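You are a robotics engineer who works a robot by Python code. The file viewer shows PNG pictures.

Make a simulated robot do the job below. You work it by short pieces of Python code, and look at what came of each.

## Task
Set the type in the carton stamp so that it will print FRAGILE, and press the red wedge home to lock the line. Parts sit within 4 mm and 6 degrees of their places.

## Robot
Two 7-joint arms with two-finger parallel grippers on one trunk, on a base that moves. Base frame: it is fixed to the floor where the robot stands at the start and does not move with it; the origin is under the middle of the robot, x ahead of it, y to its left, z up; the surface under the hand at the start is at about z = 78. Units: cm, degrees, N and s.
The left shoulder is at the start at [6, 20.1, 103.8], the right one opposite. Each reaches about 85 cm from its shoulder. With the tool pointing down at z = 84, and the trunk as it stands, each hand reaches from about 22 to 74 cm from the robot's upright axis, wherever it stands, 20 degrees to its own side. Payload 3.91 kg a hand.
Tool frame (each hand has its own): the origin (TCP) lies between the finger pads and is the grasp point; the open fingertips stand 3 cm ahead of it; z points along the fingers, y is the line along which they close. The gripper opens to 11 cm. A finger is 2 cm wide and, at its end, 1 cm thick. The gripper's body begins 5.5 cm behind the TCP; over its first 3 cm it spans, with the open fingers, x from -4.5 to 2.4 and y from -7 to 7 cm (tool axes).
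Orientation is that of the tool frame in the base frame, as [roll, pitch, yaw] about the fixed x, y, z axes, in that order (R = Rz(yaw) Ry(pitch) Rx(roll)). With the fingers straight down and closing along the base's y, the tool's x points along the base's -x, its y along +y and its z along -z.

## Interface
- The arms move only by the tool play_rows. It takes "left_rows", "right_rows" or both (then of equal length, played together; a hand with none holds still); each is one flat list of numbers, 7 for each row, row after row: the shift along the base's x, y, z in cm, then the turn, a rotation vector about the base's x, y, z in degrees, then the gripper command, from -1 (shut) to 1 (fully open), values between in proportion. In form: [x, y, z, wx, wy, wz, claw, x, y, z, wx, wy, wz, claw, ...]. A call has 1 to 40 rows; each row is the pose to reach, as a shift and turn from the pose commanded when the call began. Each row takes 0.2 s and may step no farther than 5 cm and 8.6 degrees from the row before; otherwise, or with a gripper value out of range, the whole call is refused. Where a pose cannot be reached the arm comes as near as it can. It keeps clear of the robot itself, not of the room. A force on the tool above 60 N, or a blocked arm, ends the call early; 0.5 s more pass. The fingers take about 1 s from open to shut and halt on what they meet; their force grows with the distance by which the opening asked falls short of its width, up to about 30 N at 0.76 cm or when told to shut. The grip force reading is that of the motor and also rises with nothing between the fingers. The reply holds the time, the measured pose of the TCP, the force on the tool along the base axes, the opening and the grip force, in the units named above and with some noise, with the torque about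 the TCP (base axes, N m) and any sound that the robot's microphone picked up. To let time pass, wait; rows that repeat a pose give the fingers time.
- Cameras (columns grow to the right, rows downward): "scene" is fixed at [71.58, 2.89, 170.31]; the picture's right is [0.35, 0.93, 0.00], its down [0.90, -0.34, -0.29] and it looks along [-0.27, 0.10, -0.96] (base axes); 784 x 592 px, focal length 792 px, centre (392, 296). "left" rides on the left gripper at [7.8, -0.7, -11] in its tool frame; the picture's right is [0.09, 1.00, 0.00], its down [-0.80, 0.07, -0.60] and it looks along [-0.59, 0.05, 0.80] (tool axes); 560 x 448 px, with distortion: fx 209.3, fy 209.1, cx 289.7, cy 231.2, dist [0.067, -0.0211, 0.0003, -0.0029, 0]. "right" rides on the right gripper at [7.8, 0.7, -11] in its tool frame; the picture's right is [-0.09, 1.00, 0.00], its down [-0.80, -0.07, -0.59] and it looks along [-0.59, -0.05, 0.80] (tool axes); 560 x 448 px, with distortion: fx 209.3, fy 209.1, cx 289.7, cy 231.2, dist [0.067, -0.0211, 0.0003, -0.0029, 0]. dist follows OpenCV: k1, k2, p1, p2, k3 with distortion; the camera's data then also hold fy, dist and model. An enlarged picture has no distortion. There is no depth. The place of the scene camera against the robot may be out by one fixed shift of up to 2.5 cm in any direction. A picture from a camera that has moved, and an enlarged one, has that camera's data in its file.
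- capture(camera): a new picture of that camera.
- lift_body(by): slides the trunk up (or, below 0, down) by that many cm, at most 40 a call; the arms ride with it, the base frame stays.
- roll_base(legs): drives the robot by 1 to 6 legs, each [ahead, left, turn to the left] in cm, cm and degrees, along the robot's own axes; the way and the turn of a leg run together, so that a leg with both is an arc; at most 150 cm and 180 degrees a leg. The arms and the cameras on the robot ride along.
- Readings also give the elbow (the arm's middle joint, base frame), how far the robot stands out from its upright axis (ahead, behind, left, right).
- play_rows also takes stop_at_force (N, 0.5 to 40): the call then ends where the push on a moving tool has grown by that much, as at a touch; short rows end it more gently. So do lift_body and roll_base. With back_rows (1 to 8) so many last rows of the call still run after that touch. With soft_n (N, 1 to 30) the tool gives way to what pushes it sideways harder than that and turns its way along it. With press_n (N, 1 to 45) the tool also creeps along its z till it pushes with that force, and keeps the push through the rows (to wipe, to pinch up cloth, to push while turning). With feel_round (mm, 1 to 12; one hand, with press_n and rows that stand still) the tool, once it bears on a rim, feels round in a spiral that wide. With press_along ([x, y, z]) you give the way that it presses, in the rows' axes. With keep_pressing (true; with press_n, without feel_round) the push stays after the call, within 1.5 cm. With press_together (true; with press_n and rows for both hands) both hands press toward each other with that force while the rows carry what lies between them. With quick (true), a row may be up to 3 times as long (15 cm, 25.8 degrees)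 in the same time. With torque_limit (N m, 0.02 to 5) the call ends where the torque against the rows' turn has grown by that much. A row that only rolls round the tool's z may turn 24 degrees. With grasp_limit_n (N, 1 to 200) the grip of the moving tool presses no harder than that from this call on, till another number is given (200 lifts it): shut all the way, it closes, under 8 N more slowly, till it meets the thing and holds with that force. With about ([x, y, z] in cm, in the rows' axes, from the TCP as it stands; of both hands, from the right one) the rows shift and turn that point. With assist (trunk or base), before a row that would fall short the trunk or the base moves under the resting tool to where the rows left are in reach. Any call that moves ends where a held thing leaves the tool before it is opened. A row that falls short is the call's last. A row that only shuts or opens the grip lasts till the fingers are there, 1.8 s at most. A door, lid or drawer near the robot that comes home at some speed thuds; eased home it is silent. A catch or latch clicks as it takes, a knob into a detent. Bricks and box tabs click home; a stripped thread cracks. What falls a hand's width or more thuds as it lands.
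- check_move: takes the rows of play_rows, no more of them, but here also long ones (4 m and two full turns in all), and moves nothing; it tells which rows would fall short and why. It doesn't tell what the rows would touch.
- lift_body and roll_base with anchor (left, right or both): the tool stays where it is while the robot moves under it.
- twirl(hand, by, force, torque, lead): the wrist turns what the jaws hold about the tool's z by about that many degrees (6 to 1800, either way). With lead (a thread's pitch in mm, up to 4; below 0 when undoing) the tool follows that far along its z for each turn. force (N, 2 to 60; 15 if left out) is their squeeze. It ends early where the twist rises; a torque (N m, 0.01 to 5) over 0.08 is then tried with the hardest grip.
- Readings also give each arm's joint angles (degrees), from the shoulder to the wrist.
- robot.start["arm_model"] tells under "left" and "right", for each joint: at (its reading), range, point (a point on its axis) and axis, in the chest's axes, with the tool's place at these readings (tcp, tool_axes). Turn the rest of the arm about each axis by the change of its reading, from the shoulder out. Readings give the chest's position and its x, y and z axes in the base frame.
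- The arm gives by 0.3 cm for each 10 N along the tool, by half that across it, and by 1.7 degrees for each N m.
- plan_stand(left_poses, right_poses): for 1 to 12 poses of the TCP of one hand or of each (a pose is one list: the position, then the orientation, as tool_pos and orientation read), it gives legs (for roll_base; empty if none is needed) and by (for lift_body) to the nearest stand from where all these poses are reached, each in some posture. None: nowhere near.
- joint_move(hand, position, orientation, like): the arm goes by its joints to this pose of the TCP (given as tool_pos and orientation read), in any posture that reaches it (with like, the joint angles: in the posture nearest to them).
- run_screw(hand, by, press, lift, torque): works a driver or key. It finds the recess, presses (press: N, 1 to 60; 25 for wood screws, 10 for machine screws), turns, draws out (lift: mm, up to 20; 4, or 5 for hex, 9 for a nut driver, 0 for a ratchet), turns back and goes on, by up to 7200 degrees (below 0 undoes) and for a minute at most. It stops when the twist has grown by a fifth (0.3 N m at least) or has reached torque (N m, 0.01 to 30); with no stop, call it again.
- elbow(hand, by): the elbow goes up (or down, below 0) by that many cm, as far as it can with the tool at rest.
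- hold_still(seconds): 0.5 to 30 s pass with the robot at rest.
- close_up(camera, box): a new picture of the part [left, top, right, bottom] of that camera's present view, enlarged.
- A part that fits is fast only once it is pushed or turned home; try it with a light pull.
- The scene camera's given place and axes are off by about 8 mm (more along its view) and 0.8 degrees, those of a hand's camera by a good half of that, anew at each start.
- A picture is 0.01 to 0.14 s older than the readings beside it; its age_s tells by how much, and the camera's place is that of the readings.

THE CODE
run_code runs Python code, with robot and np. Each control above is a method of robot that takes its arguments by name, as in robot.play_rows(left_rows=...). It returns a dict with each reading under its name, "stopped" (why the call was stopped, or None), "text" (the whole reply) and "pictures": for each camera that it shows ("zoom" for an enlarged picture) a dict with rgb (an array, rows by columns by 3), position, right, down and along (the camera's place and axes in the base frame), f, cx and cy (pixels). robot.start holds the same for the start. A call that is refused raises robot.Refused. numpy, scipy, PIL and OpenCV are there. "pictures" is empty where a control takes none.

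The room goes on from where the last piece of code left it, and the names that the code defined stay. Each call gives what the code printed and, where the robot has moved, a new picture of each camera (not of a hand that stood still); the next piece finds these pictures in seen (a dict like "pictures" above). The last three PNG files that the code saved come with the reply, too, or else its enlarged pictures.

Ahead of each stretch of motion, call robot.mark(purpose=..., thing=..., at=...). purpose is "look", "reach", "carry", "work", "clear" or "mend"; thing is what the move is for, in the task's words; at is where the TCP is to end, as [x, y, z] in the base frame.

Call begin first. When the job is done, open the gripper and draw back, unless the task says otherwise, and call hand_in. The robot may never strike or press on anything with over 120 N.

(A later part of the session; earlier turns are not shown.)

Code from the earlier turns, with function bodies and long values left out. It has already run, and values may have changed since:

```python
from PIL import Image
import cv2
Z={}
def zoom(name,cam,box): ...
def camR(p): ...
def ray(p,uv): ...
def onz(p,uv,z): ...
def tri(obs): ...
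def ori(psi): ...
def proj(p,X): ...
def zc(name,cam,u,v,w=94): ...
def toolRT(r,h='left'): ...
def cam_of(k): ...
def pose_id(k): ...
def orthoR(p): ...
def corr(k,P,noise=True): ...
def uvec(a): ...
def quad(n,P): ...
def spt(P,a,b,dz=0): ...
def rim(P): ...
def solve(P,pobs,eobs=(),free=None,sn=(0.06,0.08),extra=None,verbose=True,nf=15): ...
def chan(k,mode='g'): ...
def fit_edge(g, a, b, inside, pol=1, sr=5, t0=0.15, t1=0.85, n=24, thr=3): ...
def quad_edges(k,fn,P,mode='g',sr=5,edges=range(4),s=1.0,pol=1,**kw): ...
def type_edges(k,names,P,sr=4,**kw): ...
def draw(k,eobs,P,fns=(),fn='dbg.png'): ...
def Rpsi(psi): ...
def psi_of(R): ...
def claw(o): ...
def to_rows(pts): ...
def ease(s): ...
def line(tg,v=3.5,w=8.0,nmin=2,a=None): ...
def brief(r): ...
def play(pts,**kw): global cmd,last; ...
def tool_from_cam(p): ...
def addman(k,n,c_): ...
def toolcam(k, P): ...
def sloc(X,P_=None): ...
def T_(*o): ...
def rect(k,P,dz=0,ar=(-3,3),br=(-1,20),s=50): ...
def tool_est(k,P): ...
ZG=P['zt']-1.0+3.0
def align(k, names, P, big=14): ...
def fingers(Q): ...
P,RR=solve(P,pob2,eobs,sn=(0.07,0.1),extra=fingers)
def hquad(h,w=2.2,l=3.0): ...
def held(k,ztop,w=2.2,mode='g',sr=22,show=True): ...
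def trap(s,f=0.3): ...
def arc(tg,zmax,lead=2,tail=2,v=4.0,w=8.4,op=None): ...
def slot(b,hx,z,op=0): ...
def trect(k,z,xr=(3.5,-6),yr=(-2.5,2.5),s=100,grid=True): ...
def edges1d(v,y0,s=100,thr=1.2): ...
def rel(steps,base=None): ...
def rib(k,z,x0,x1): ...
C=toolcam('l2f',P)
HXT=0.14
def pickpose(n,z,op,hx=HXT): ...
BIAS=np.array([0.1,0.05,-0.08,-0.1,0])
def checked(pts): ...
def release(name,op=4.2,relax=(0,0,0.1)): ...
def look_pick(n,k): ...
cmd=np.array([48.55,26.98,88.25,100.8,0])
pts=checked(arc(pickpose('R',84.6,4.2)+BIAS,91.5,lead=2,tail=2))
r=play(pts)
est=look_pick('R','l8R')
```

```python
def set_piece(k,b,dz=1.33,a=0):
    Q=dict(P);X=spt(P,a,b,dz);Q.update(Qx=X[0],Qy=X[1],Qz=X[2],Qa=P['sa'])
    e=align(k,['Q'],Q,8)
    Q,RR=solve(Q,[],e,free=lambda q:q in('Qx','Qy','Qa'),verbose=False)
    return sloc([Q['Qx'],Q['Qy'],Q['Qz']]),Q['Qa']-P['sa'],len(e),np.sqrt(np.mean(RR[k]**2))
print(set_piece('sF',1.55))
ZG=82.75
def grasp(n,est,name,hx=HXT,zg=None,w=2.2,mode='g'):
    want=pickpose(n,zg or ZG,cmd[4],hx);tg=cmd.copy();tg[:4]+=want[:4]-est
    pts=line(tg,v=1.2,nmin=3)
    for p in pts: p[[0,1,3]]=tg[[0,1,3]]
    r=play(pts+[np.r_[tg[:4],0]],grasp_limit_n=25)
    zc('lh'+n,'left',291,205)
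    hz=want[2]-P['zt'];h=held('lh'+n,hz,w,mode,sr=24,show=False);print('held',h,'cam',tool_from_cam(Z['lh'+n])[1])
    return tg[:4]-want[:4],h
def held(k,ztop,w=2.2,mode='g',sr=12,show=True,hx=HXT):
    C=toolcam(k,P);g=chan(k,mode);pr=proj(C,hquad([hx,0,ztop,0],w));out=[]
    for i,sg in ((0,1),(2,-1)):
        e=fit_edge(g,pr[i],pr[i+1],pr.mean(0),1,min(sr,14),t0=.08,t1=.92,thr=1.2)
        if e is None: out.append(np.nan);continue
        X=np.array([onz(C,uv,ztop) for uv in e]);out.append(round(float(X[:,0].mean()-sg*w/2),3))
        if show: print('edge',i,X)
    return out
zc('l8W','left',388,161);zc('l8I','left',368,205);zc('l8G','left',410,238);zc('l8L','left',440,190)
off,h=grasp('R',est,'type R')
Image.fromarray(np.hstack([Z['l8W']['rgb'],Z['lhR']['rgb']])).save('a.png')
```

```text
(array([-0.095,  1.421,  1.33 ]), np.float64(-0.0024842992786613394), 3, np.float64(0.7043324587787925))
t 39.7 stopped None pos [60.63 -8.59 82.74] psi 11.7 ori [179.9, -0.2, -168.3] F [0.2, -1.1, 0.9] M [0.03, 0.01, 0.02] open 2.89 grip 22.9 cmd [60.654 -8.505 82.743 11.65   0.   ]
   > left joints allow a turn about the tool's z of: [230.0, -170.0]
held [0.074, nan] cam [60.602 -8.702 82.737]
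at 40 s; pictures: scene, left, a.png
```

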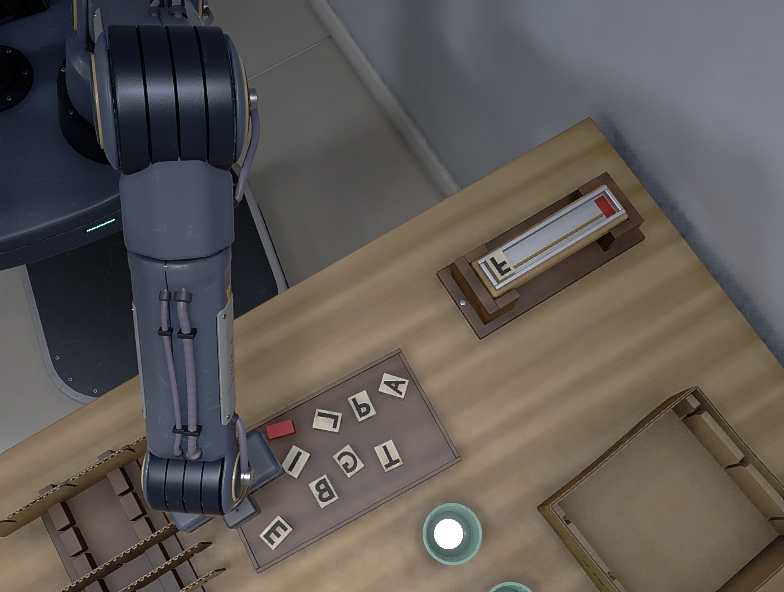

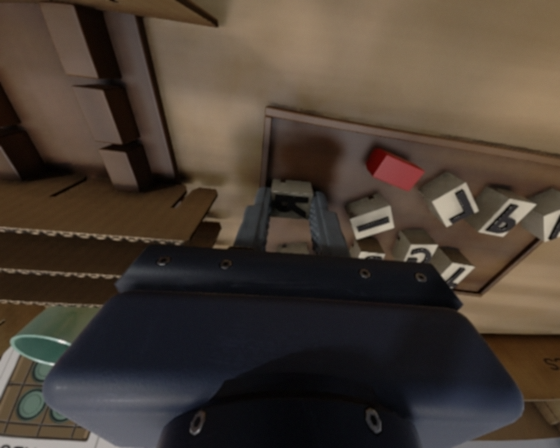

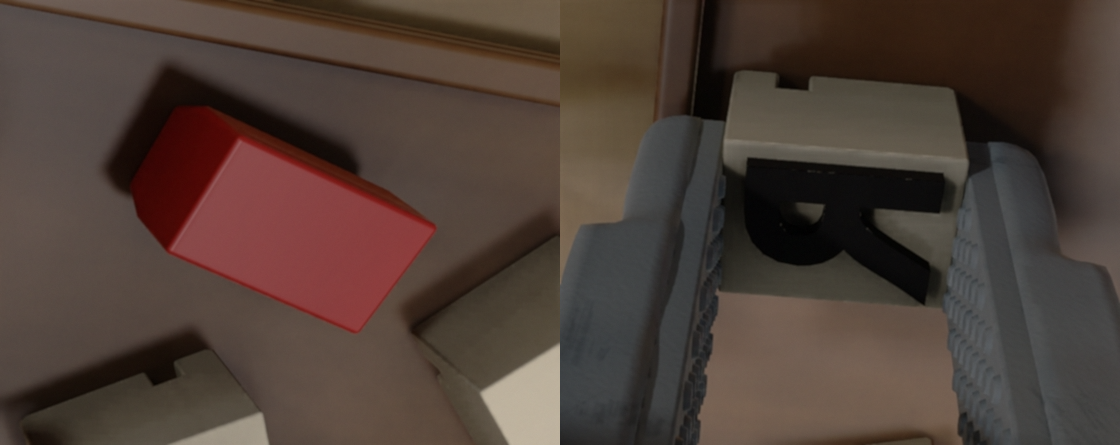

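```python
zoom('s1b','scene',[440,225,570,325])
def shift(k0,k1,box):
    l,t,r_,b_=box;g0=chan(k0)[t:b_,l:r_].astype(np.float32);g1=chan(k1)[t:b_,l:r_].astype(np.float32)
    return np.round(cv2.phaseCorrelate(g0,g1,cv2.createHanningWindow(g0.shape[::-1],cv2.CV_32F))[0],2)
print('screw',shift('s1','s1b',(100,420,190,500)),'rim',shift('s1','s1b',(320,345,372,395)),shift('s1','s1b',(210,185,265,240)))
SB=np.array([0.12,0.15,0,-0.1,0])
def carry(name,b,hx,gap=0.5,zb=None):
    zb=zb or ZG-P['zt']+2.17
    tg=slot(b+gap,hx,P['sz']+0.55+zb)+SB
    robot.mark(purpose='carry',thing=name,at=list(map(float,slot(b,hx,P['sz']-0.87+zb)[:3])))
    r=play(checked(arc(tg,92.4)));print(r['left_joint angles'],r['left_elbow']);return r
def look_slot(k,zr=4.86):
    zc(k,'left',291,205);zc(k+'n','left',291,165);print('cam',tool_from_cam(Z[k])[1])
    print('rib',[tuple(map(float,rib(k,zr+0.6,x,x-.15))) for x in (-3.4,-4.2,-5,-5.8)])
    print('held',held(k,ZG-P['zt'],show=False))
    zb=ZG-P['zt']+2.17
    Image.fromarray(np.clip(1.4*np.hstack([trect(k+'n',zr-1.33,(4.5,-5)),trect(k,zr,(4.5,-5)),trect(k,ZG-P['zt'],(4.5,-5))]),0,255).astype(np.uint8)).save('rect.png')
    im=trect(k+'n',zr-1.33,(2.6,0.6),(-0.2,1.3),grid=False);print('neighbour',[(round(2.6-a_,2),b_) for a_,b_ in edges1d(im.mean((1,2)),0,thr=0.8)])
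r=carry('type R',1.5+2.2,0.074)
look_slot('l9')
```

```text
screw [-0.04 -0.  ] rim [-1.86  4.7 ] [-2.71  4.72]
t 44.4 stopped None pos [48.14 29.71 90.04] psi 100.7 ori [179.8, -0.1, -79.3] F [-0.5, -0.5, -0.1] M [0.04, -0.02, -0.03] open 2.89 grip 22.0 cmd [ 47.972  30.003  90.14  100.659   0.   ]
   > left joints allow a turn about the tool's z of: [260.0, -150.0]
[17.2, 28.0, -28.3, 90.3, -2.6, 51.3, 60.9] [29.25, 14.43, 130.32]
cam [47.927 29.788 89.924]
rib [(-0.665, 0.29), (-0.655, 0.29), (-0.645, 0.29), (-0.645, 0.29)]
held [0.074, nan]
neighbour [(1.97, 3.5), (1.68, -7.3), (1.49, -10.4), (1.2, 2.1)]
at 44 s; pictures: scene, left, rect.png
```

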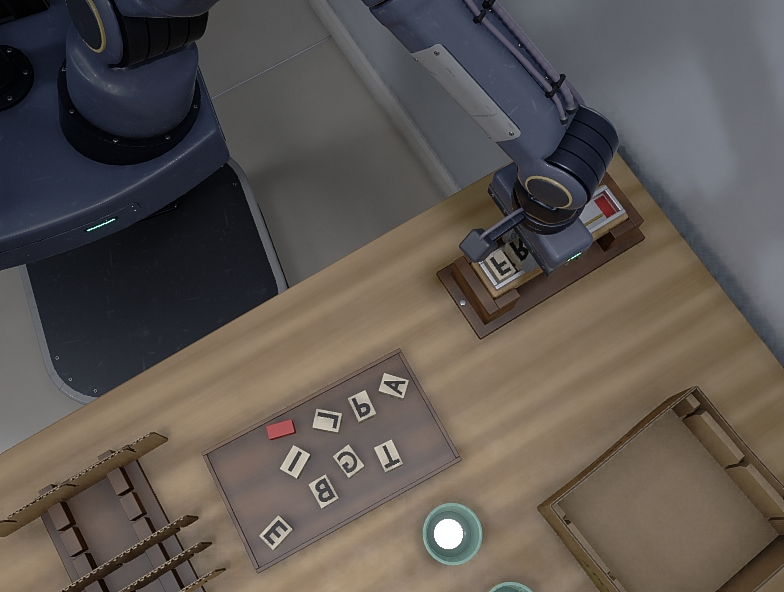

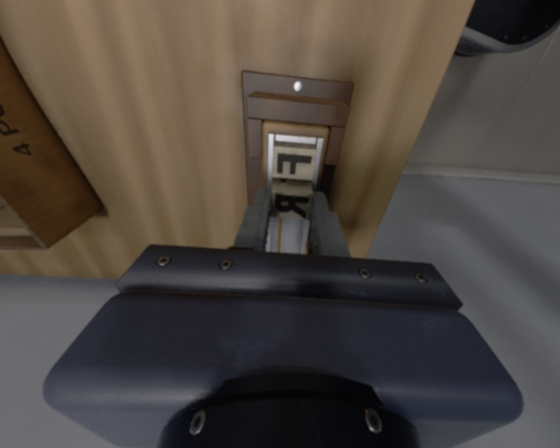

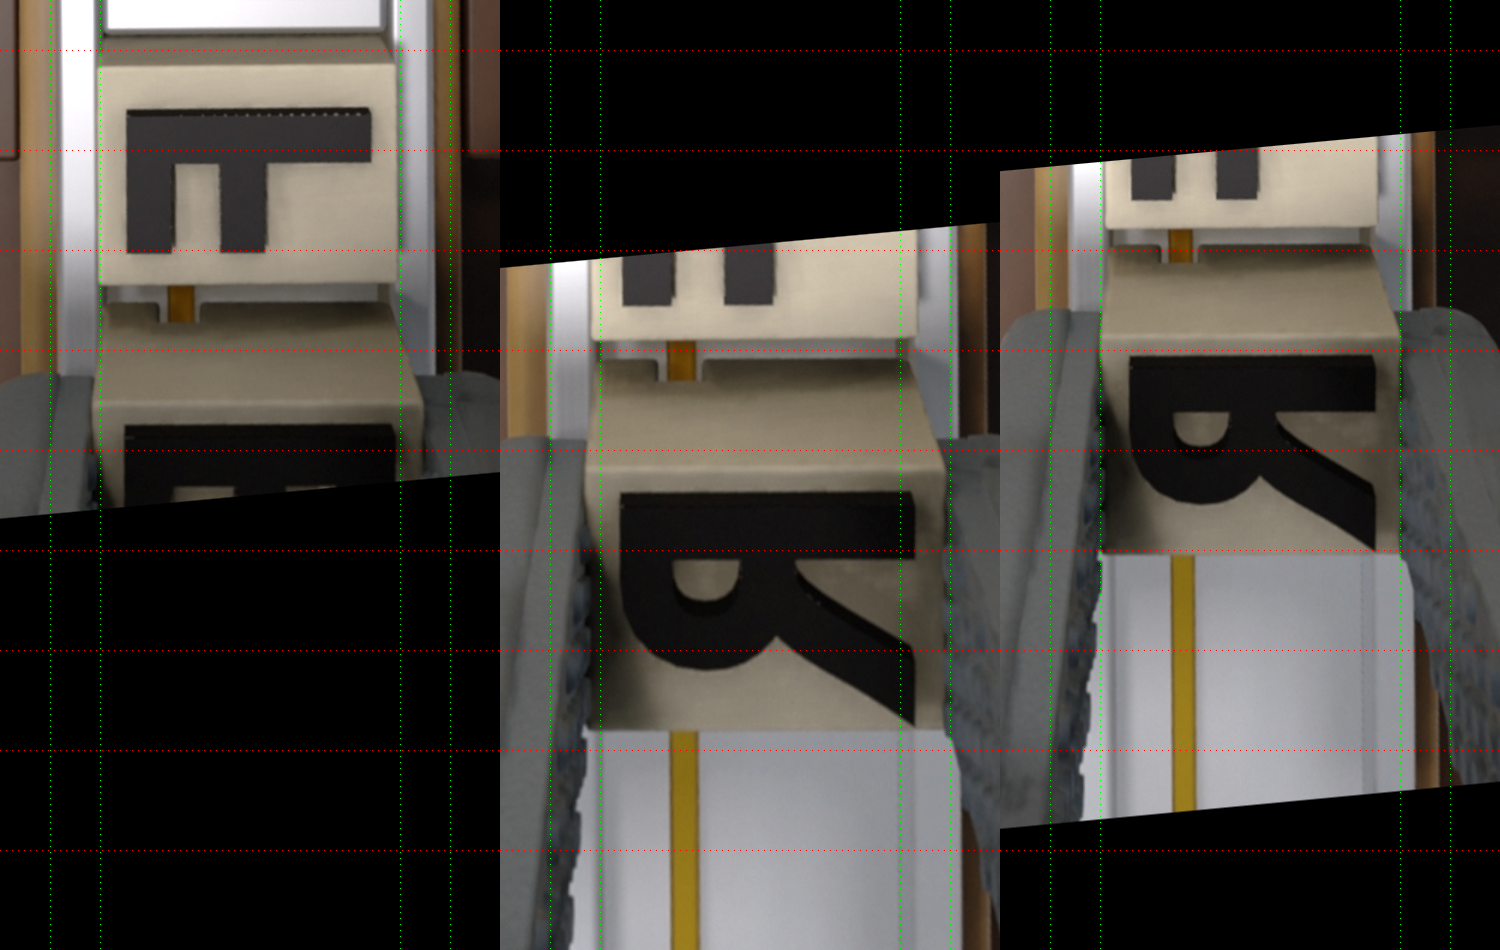

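```python
def resync(r,dz=0,keepxy=True):
    R,T=toolRT(r);p=robot.capture(camera='left')['pictures']['left'];T2=tool_from_cam(p)[1]
    cmd[2]=(T[2]+T2[2])/2-0.03*r['left_ft_force'][2]+dz;print('cam',T2,'cmd',cmd)
def insert(da,gap,dpsi,n=5,rest=0.03):
    g1=gap-0.18;g2=gap-rest
    r=play(rel([(da,-g1,0,dpsi)]*6+[(da,-g2,0,dpsi)]*2),press_n=n);resync(r);return r
def look_seated(k):
    zc(k,'left',291,195);zt=ZG-P['zt']
    Image.fromarray(np.clip(1.4*trect(k,zt,(3.5,-2.5),s=130),0,255).astype(np.uint8)).save('rect.png')
    im=trect(k,zt,(2.0,0.6),(-0.2,1.3),grid=False);print('neighbour',[(round(2.0-a_,2),b_) for a_,b_ in edges1d(im.mean((1,2)),0,thr=0.8)])
r=insert(-0.02,0.5,0.35)
look_seated('l10')
```

```text
t 46.3 stopped None pos [47.99 29.41 88.71] psi 100.9 ori [179.9, 0.0, -79.1] F [-0.7, 2.2, -0.9] M [0.0, 0.03, 0.01] open 2.89 grip 23.0 cmd [ 48.04   29.537  90.14  101.009   0.   ]
   > left joints allow a turn about the tool's z of: [260.0, -150.0]
cam [47.912 29.458 88.634] cmd [ 48.04   29.537  88.699 101.009   0.   ]
neighbour [(1.51, 2.6), (1.37, -0.9), (1.23, -5.6), (1.17, 7.2), (1.11, -2.3), (0.95, -13.2)]
at 46 s; pictures: scene, left, rect.png
```

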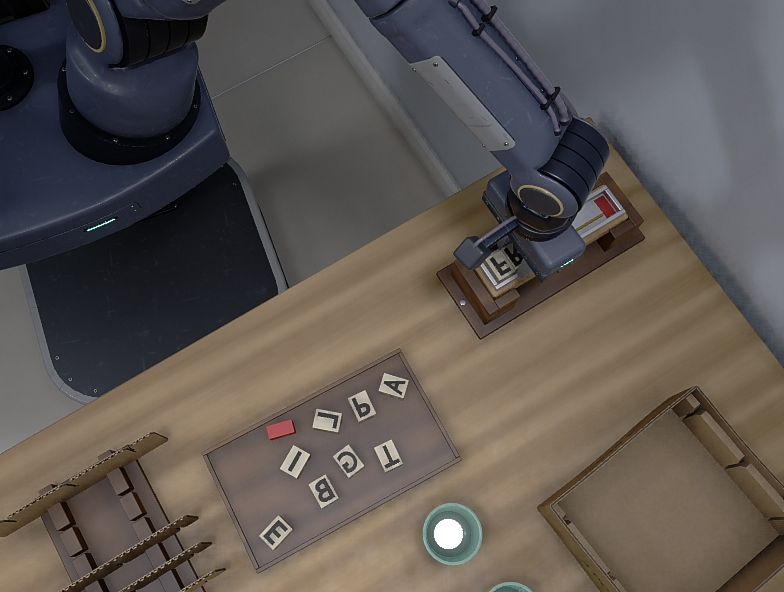

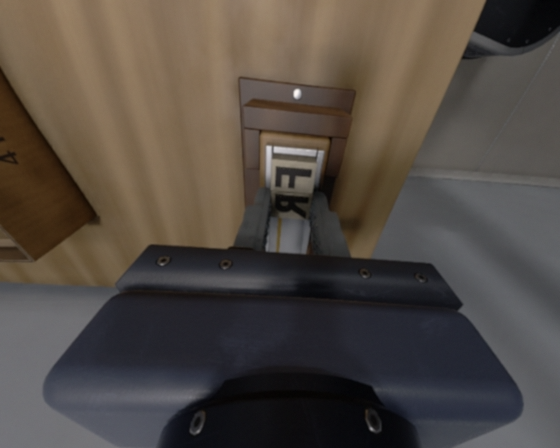

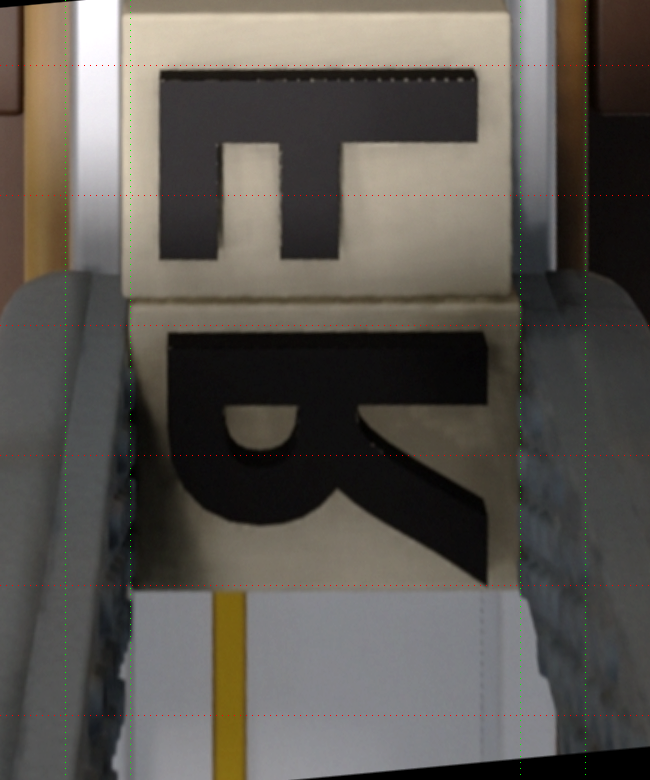

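```python
others={n:np.array([onz(corr(k,P),uv,P['zt']) for uv in c_]) for n,k,c_ in [('P','t1',[(233,228),(334,179),(399,317),(297,366)]),('B','t3',[(354,176),(456,115),(532,253),(431,316)]),('T','tray',[(485,268),(526,248),(553,304),(511,323)])]}
for n in 'AGILEW': others[n]=quad(n,P)
def clear(n,op,gone='',hx=HXT):
    u,v=uvec(P[n+'a']);c=pickpose(n,0,0,hx)[:3];out={}
    for m,q in others.items():
        if m==n or m in gone: continue
        pts=np.vstack([np.linspace(q[i],q[(i+1)%4],30) for i in range(4)])-c
        d=np.hypot(np.maximum(np.abs(pts@u)-(op/2+1.0),0),np.maximum(np.abs(pts@v)-1.0,0)).min()
        if d<1.2: out[m]=round(float(d),2)
    return out
for n,g in [('A',''),('G','A'),('I','AG'),('L','AGI'),('E','AGIL')]: print(n,clear(n,4.0,g),clear(n,3.7,g))
release('type R',op=4.0,relax=(0,0.02,0.0))
robot.mark(purpose='reach',thing='type A',at=list(map(float,pickpose('A',ZG,0)[:3])))
BIAS=np.array([0.02,0.17,0,-0.1,0])
r=play(checked(arc(pickpose('A',84.6,4.0)+BIAS,91.5,lead=2,tail=1)));print(r['left_joint angles'],r['left_elbow'])
est=look_pick('A','l11A')
```

```text
A {'P': 0.34} {'P': 0.37}
G {'L': 0.31} {'L': 0.45}
I {'W': 0.6} {'W': 0.6}
L {'P': 0.27, 'W': 0.7} {'P': 0.39, 'W': 0.84}
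E {} {}
t 47.3 stopped None pos [48.01 29.36 88.67] psi 100.8 ori [179.7, 0.0, -79.2] F [0.3, 0.5, 0.8] M [0.01, 0.05, 0.02] open 3.99 grip 0.1 cmd [ 48.036  29.557  88.699 101.009   4.   ]
   > left joints allow a turn about the tool's z of: [260.0, -150.0]
t 52.3 stopped None pos [56.31 11.13 84.36] psi -37.9 ori [-180.0, -0.2, 142.1] F [-0.4, 0.4, -0.2] M [-0.03, 0.0, -0.01] open 3.99 grip 0.1 cmd [ 56.221  11.394  84.6   -37.922   4.   ]
   > left joints allow a turn about the tool's z of: [160.0, -260.0]
[13.8, 38.0, -0.1, 95.7, -28.2, 44.9, -32.1] [34.18, 13.52, 127.19]
edges 4 rms 0.432056291395566 tool [56.203 11.148 84.347] -37.96972258037436 cam [56.191 11.013 84.331] cmd [ 56.221  11.394  84.6   -37.922   4.   ]
at 52 s; pictures: scene, left, pick.png
```

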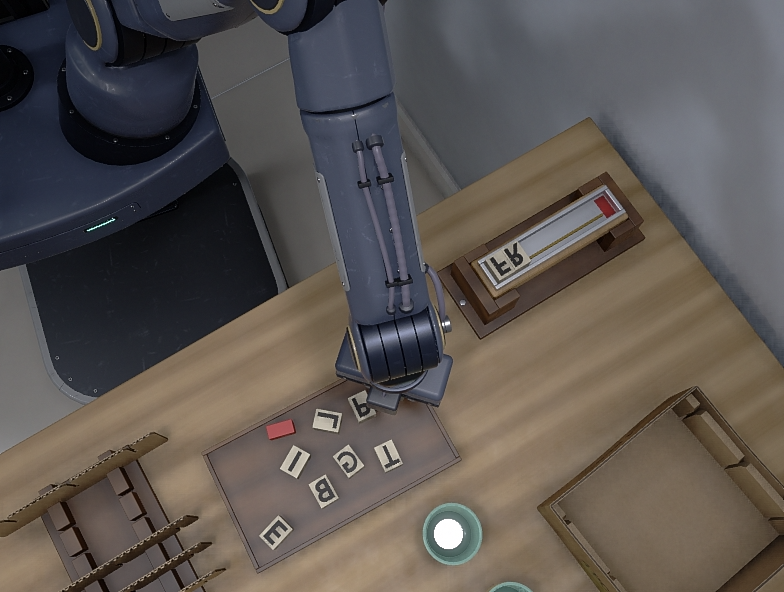

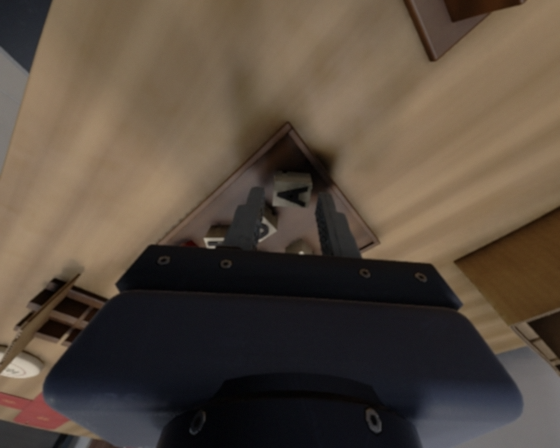

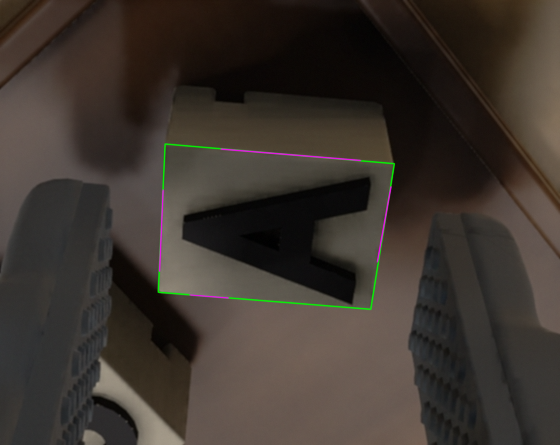

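```python
off,h=grasp('A',est,'type A');print(off)
hx=np.nanmean(h)
assert 2.8<last['left_opening']<3.0 and abs(hx-HXT)<0.2
SB=np.array([0.08,0.22,off[2]+0.05,0.15,0])
r=carry('type A',1.46+2*2.215,hx)
look_slot('l12')
```

```text
t 54.6 stopped None pos [56.31 11.26 82.7 ] psi -37.9 ori [-179.7, -0.3, 142.1] F [-0.2, 0.6, 1.2] M [0.0, 0.03, 0.01] open 2.9 grip 23.6 cmd [ 56.219  11.47   83.003 -37.775   0.   ]
   > left joints allow a turn about the tool's z of: [160.0, -260.0]
held [0.118, 0.114] cam [56.196 11.313 82.676]
[0.018 0.246 0.253 0.047]
t 59.8 stopped None pos [47.48 32.1  90.28] psi 100.9 ori [179.9, -0.1, -79.1] F [0.3, 0.3, -1.0] M [0.0, 0.0, -0.01] open 2.9 grip 23.6 cmd [ 47.515  32.266  90.442 100.909   0.   ]
   > left joints allow a turn about the tool's z of: [260.0, -150.0]
[19.6, 28.7, -29.3, 87.2, -0.8, 53.1, 57.1] [29.07, 14.85, 129.73]
cam [47.333 32.157 90.318]
rib [(-0.745, 0.29), (-0.745, 0.29), (-0.74, 0.28), (-0.74, 0.28)]
held [0.117, nan]
neighbour [(2.48, 1.7), (2.37, 1.1), (2.33, 1.2), (2.25, 1.1), (2.12, 1.1), (2.04, 0.9), (1.98, 0.9), (1.86, -10.5), (1.68, 0.9), (1.52, -9.5), (1.41, 1.6), (1.35, 1.6)]
at 60 s; pictures: scene, left, rect.png
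```

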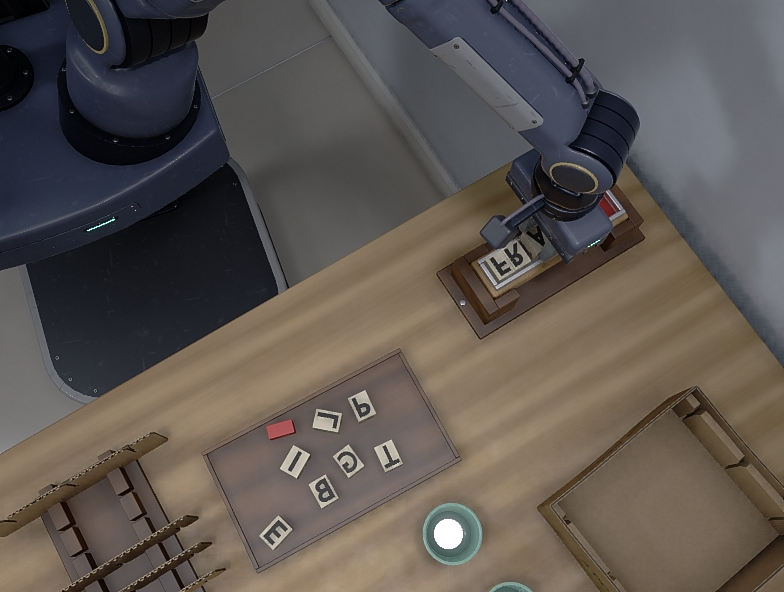

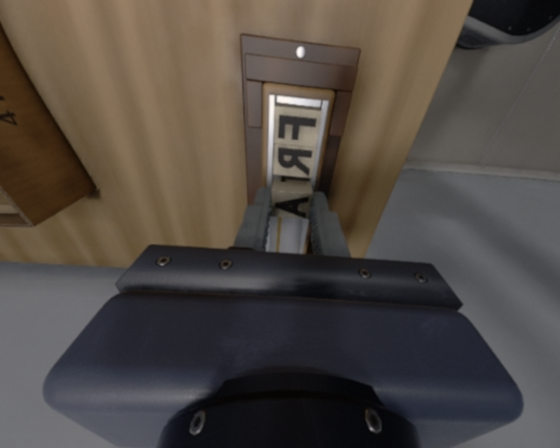

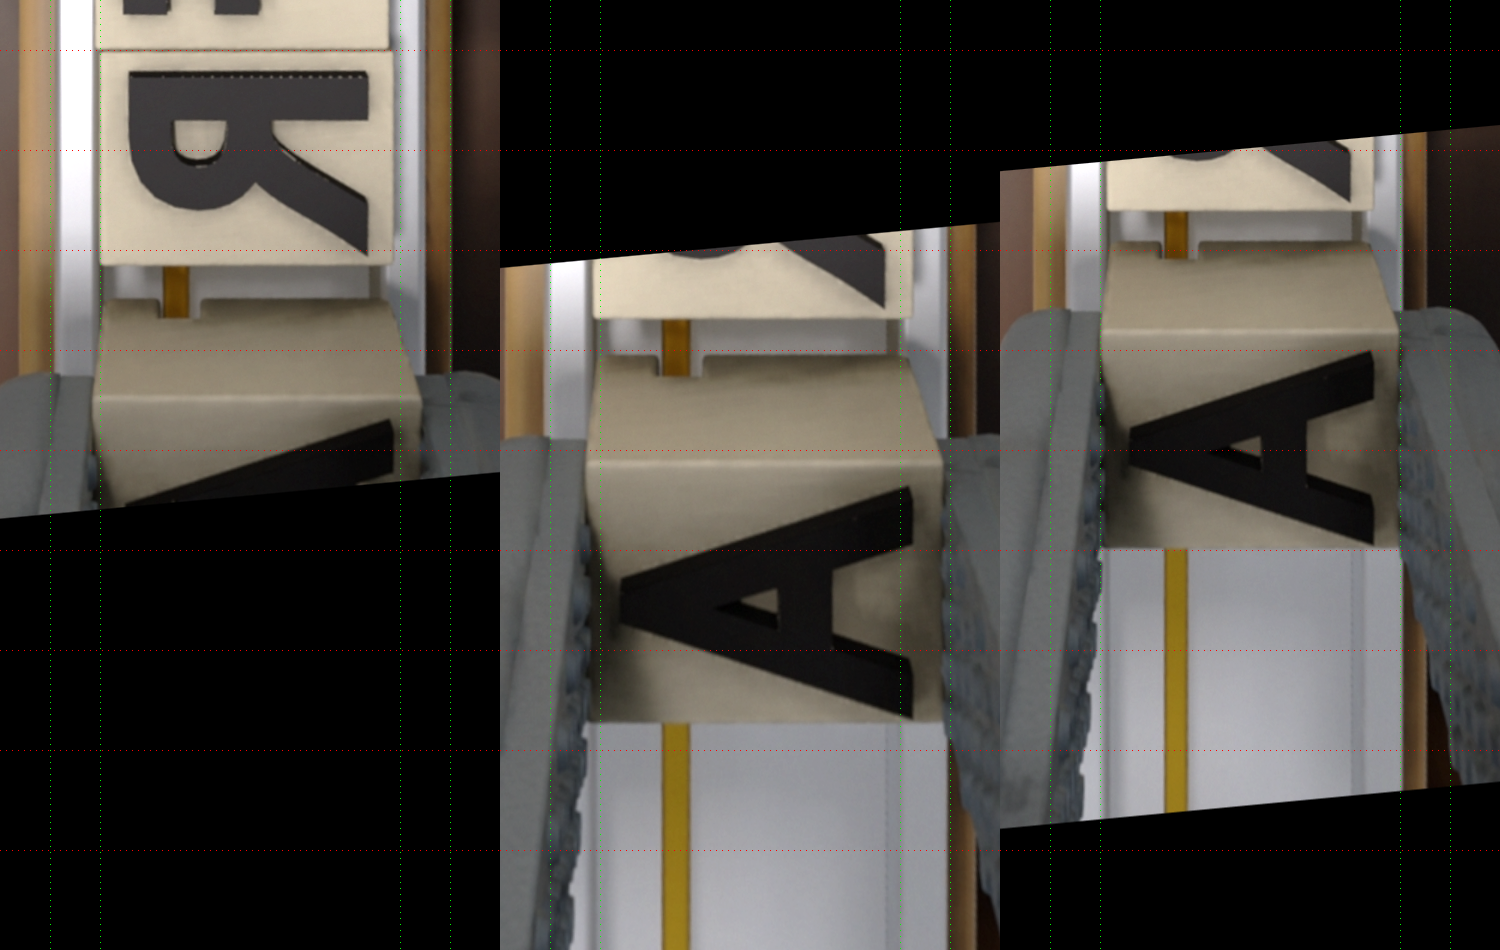

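```python
r=insert(0.06,0.555,0.05,rest=0.05)
look_seated('l13')
```

```text
t 61.8 stopped None pos [47.59 31.65 88.72] psi 100.9 ori [179.9, -0.1, -79.1] F [-0.4, -0.5, 0.2] M [-0.02, 0.01, 0.01] open 2.9 grip 24.0 cmd [ 47.669  31.781  90.442 100.959   0.   ]
   > left joints allow a turn about the tool's z of: [260.0, -150.0]
cam [47.61  31.674 88.844] cmd [ 47.669  31.781  88.776 100.959   0.   ]
neighbour [(1.96, 1.8), (1.81, 0.8), (1.37, -7.9), (1.22, 7.3), (1.16, -2.8), (0.96, -1.3), (0.91, -1.2), (0.84, -1.5), (0.77, -1.4), (0.71, -1.4), (0.64, -1.3)]
at 62 s; pictures: scene, left, rect.png
```

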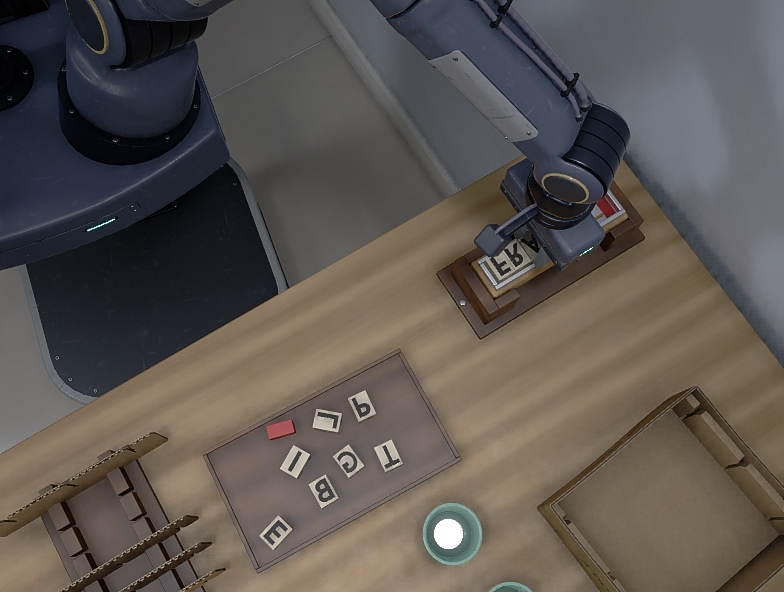

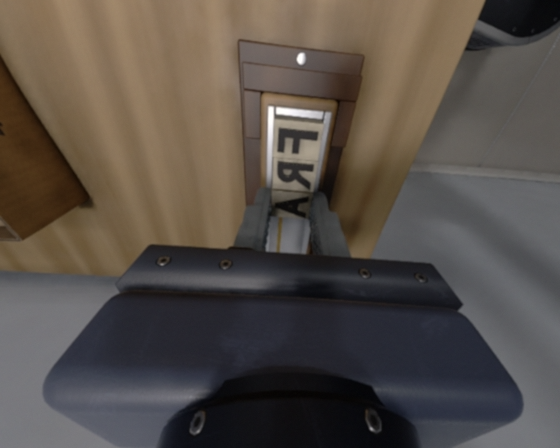

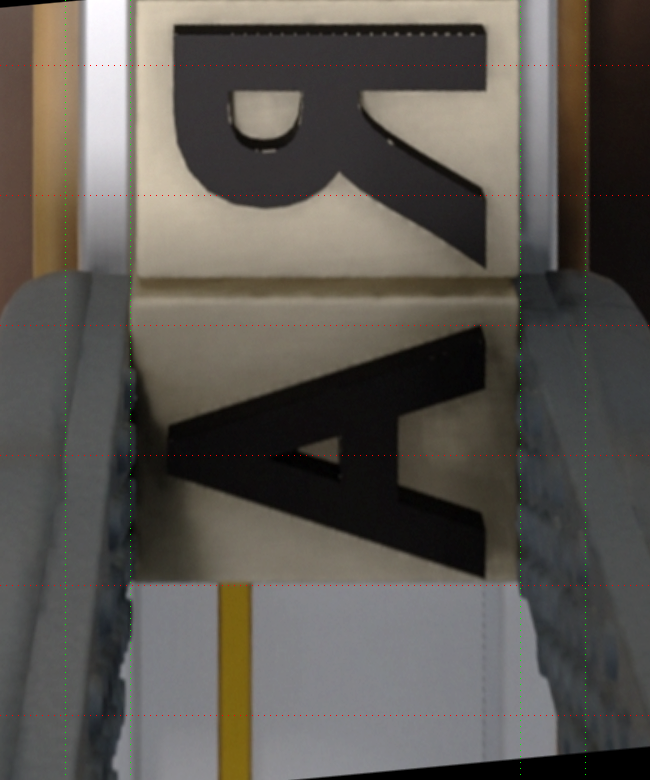

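```python
def release(name,op=4.0,fin=None):
    p=rel([fin or (0,0,0)])[0];q=p.copy();q[4]=op
    robot.mark(purpose='clear',thing=name,at=list(map(float,q[:3])))
    return play(([p] if fin else [])+[q])
def reach(n,name,op,hx=HXT):
    robot.mark(purpose='reach',thing=name,at=list(map(float,pickpose(n,ZG,0,hx)[:3])))
    r=play(checked(arc(pickpose(n,84.6,op,hx)+BIAS,91.5,lead=2,tail=1)));print(r['left_joint angles'],r['left_elbow'])
BIAS=np.array([0.02,0.22,0.12,0,0])
release('type A',3.8,(0,-0.05,-0.1))
reach('G','type G',3.8)
est=look_pick('G','l14G')
zc('sL','scene',520,255,130)
Image.fromarray(Z['sL']['rgb']).save('s.png')
for i in range(3): print(set_piece('sL',1.45+2.23*i,a=-0.05))
```

```text
t 62.7 stopped None pos [47.64 31.56 88.65] psi 100.9 ori [179.8, -0.1, -79.1] F [0.2, -0.7, -0.5] M [-0.03, -0.01, 0.0] open 3.81 grip 0.1 cmd [ 47.678  31.732  88.676 100.959   3.8  ]
   > left joints allow a turn about the tool's z of: [260.0, -150.0]
t 68.6 stopped None pos [62.33  3.35 84.95] psi -73.3 ori [179.9, -0.3, 106.7] F [-0.3, 0.7, 0.3] M [-0.03, -0.02, -0.02] open 3.81 grip 0.1 cmd [ 62.356   3.571  84.72  -73.362   3.8  ]
   > left joints allow a turn about the tool's z of: [130.0, -280.0]
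[8.2, 46.7, 7.4, 84.3, -32.9, 53.0, -55.5] [38.43, 10.74, 124.38]
edges 4 rms 0.2987932585167652 tool [62.276  3.361 84.844] -73.3247820314186 cam [62.247  3.35  84.762] cmd [ 62.356   3.571  84.72  -73.362   3.8  ]
(array([-0.096,  1.419,  1.33 ]), np.float64(0.1152036155364069), 3, np.float64(0.6415584741278005))
(array([-0.097,  3.898,  1.33 ]), np.float64(0.09791637700540079), 2, np.float64(0.014807991593373945))
(array([0.11 , 5.834, 1.33 ]), np.float64(0.1598087402975441), 4, np.float64(1.04645255456484))
at 69 s; pictures: scene, left, pick.png, s.png
```

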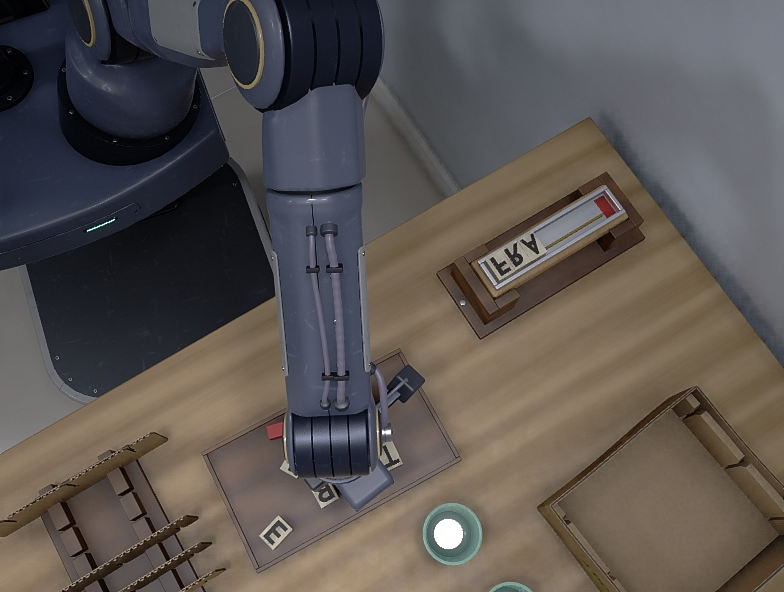

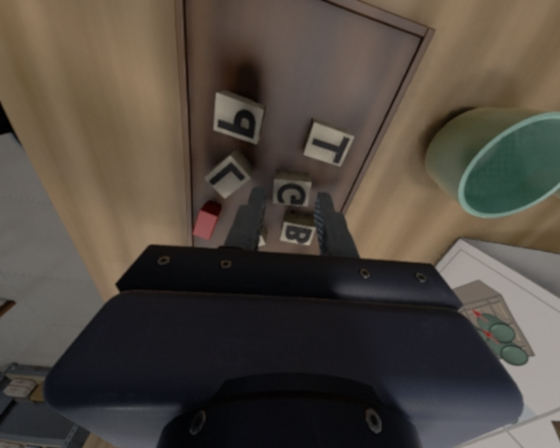

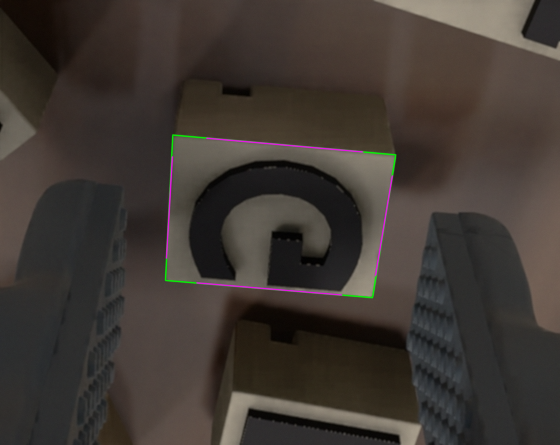

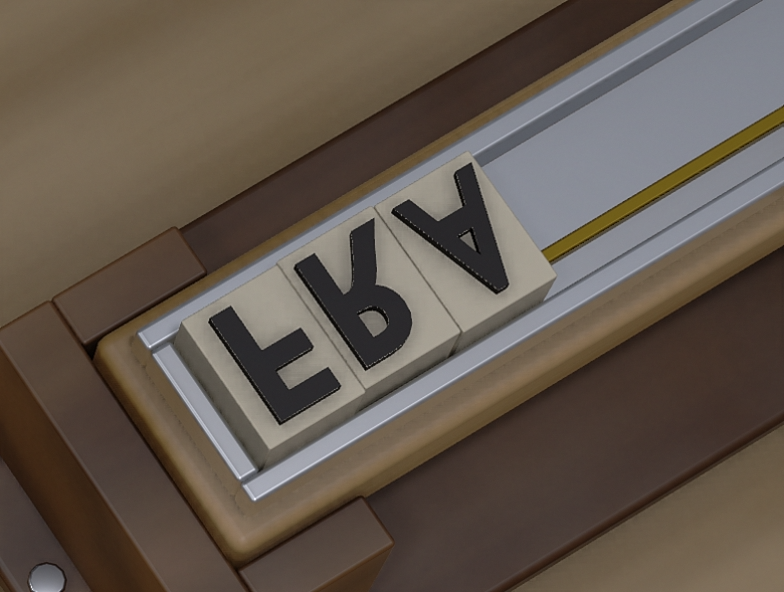

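```python
off,h=grasp('G',est,'type G');print(off)
hx=np.nanmean(h)
assert 2.8<last['left_opening']<3.0 and abs(hx-HXT)<0.2
SB=np.array([0.12,0.22,off[2]+0.1,0.15,0])
r=carry('type G',1.43+3*2.21,hx)
look_slot('l15')
```

```text
t 70.4 stopped None pos [62.45  3.2  82.86] psi -73.3 ori [179.9, -0.3, 106.7] F [-1.0, 0.6, 2.1] M [0.01, 0.0, 0.01] open 2.88 grip 23.2 cmd [ 62.416   3.561  82.626 -73.399   0.   ]
   > left joints allow a turn about the tool's z of: [130.0, -280.0]
held [0.178, 0.173] cam [62.351  3.271 82.827]
[ 0.08   0.21  -0.124 -0.037]
t 76.4 stopped None pos [47.08 34.17 90.16] psi 100.8 ori [179.8, 0.0, -79.2] F [-0.4, 0.7, -0.7] M [-0.02, 0.0, 0.0] open 2.88 grip 22.9 cmd [ 47.139  34.456  90.115 100.909   0.   ]
   > left joints allow a turn about the tool's z of: [250.0, -150.0]
[23.1, 30.0, -28.3, 83.9, -0.1, 54.5, 54.3] [29.6, 15.71, 128.94]
cam [47.033 34.221 90.173]
rib [(-0.695, 0.29), (-0.695, 0.29), (-0.695, 0.29), (-0.695, 0.29)]
held [0.182, nan]
neighbour [(2.53, -2.3), (2.45, -1.9), (2.28, 1.8), (2.21, 1.9), (2.14, 1.8), (2.08, 1.8), (2.0, 1.9), (1.95, 2.2), (1.83, -11.1), (1.58, -9.5), (1.44, 1.8), (1.34, 1.6), (0.63, 4.3)]
at 76 s; pictures: scene, left, rect.png
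```

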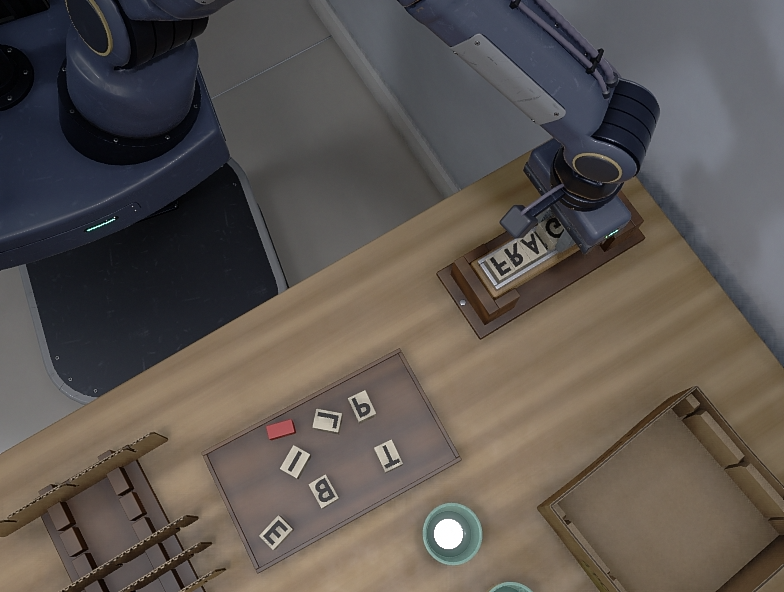

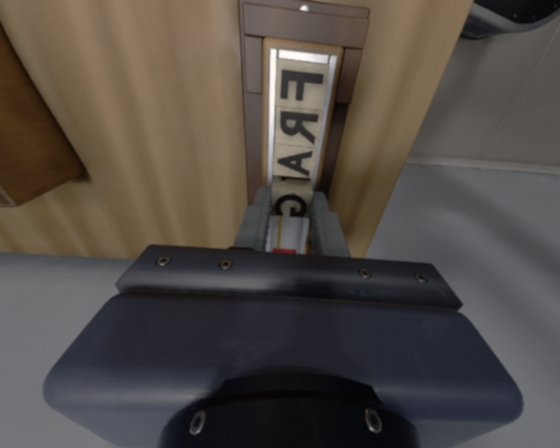

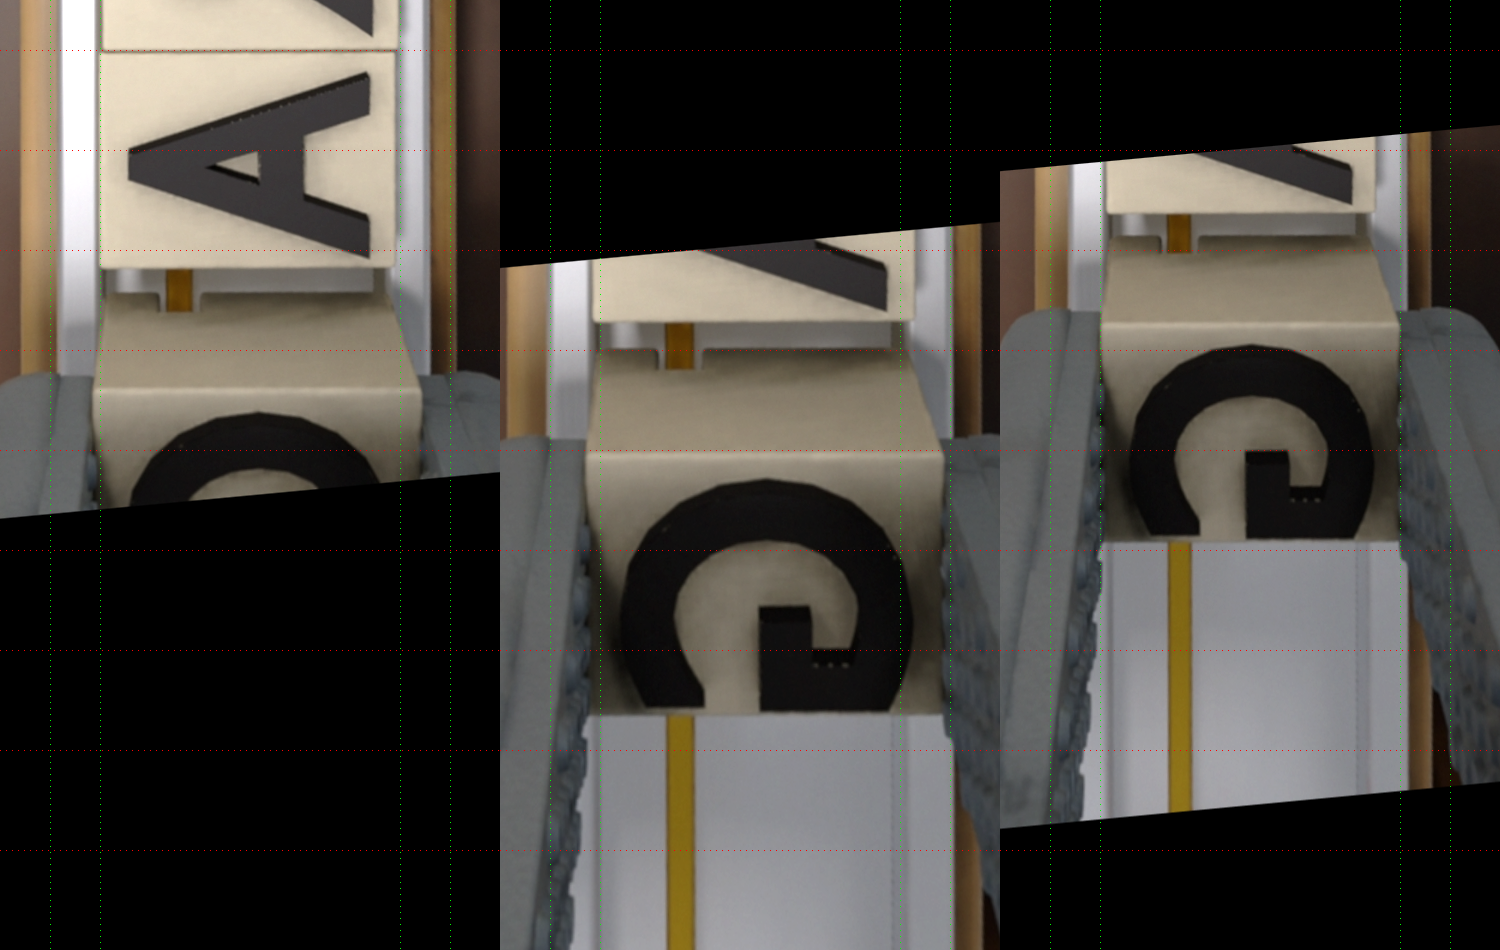

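```python
r=insert(0.01,0.48,0.0,rest=0.03)
look_seated('l16')
```

```text
t 78.3 stopped None pos [47.1  33.76 88.62] psi 100.8 ori [179.8, 0.0, -79.2] F [-0.6, 0.4, 0.0] M [0.03, -0.01, -0.01] open 2.88 grip 23.3 cmd [ 47.233  34.016  90.115 100.909   0.   ]
   > left joints allow a turn about the tool's z of: [250.0, -150.0]
cam [47.169 33.777 88.837] cmd [ 47.233  34.016  88.728 100.909   0.   ]
neighbour [(1.97, -1.6), (1.89, 1.6), (1.83, 1.7), (1.76, 1.6), (1.68, 1.3), (1.55, 1.2), (1.5, 1.1), (1.41, -8.9), (1.28, 8.4), (1.22, -2.0), (1.05, -5.7), (0.94, -1.3)]
at 78 s; pictures: scene, left, rect.png
```

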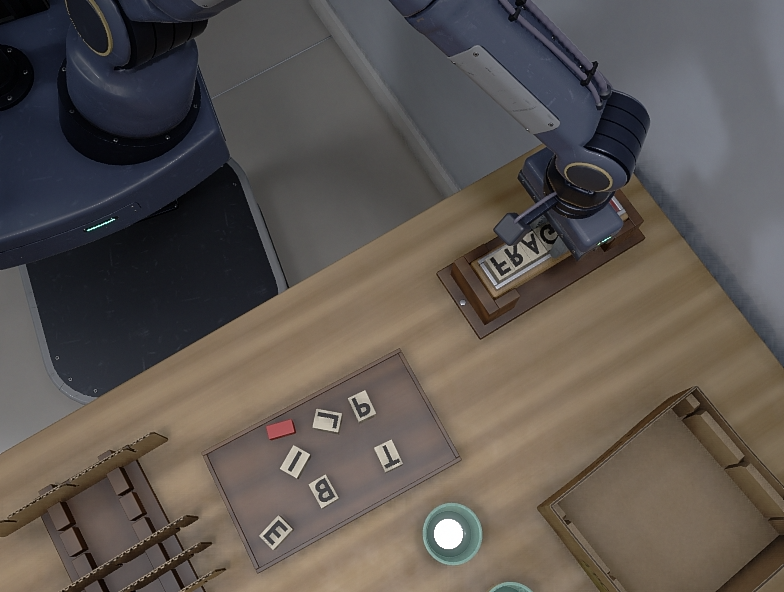

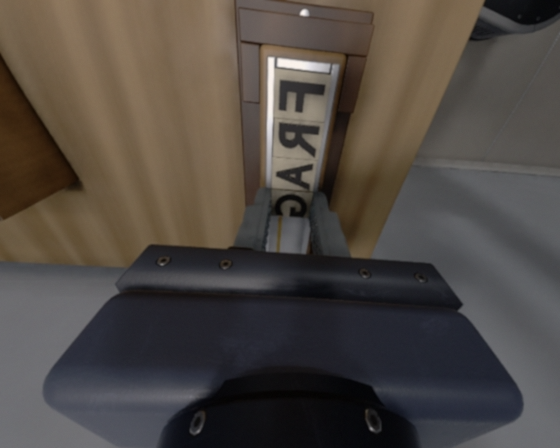

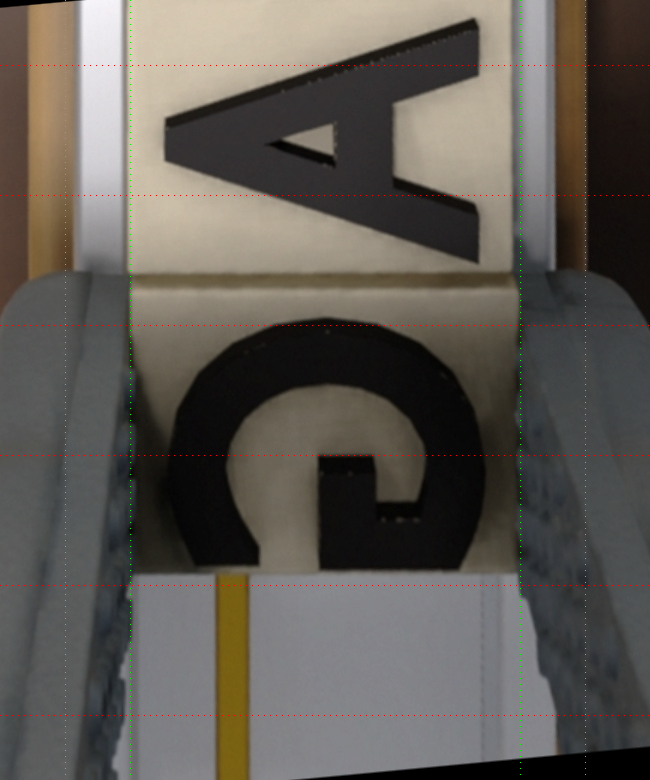

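```python
release('type G',4.0,(0,-0.07,-0.05))
BIAS=np.array([0.06,0.25,0.0,0,0])
reach('I','type I',4.0)
est=look_pick('I','l17I')
zc('sL','scene',530,250,130)
Image.fromarray(Z['sL']['rgb']).save('s.png')
```

```text
t 79.3 stopped None pos [47.14 33.69 88.69] psi 100.8 ori [179.7, -0.1, -79.2] F [-0.4, -0.2, -0.9] M [0.0, -0.01, 0.0] open 3.99 grip 0.1 cmd [ 47.246  33.947  88.678 100.909   4.   ]
   > left joints allow a turn about the tool's z of: [250.0, -150.0]
t 86.6 stopped None pos [60.13 -2.22 84.56] psi -139.3 ori [-179.7, 0.3, 40.7] F [0.5, -0.1, 0.9] M [-0.01, -0.02, 0.02] open 3.99 grip 0.0 cmd [  60.162   -1.991   84.6   -139.468    4.   ]
   > left joints allow a turn about the tool's z of: [70.0, -340.0]
[9.9, 48.0, 19.1, 90.1, -43.8, 54.2, -106.5] [38.87, 11.35, 123.45]
edges 4 rms 0.39909391463499627 tool [60.093 -2.339 84.59 ] -139.4003881399944 cam [60.143 -2.295 84.484] cmd [  60.162   -1.991   84.6   -139.468    4.   ]
at 87 s; pictures: scene, left, pick.png, s.png
```

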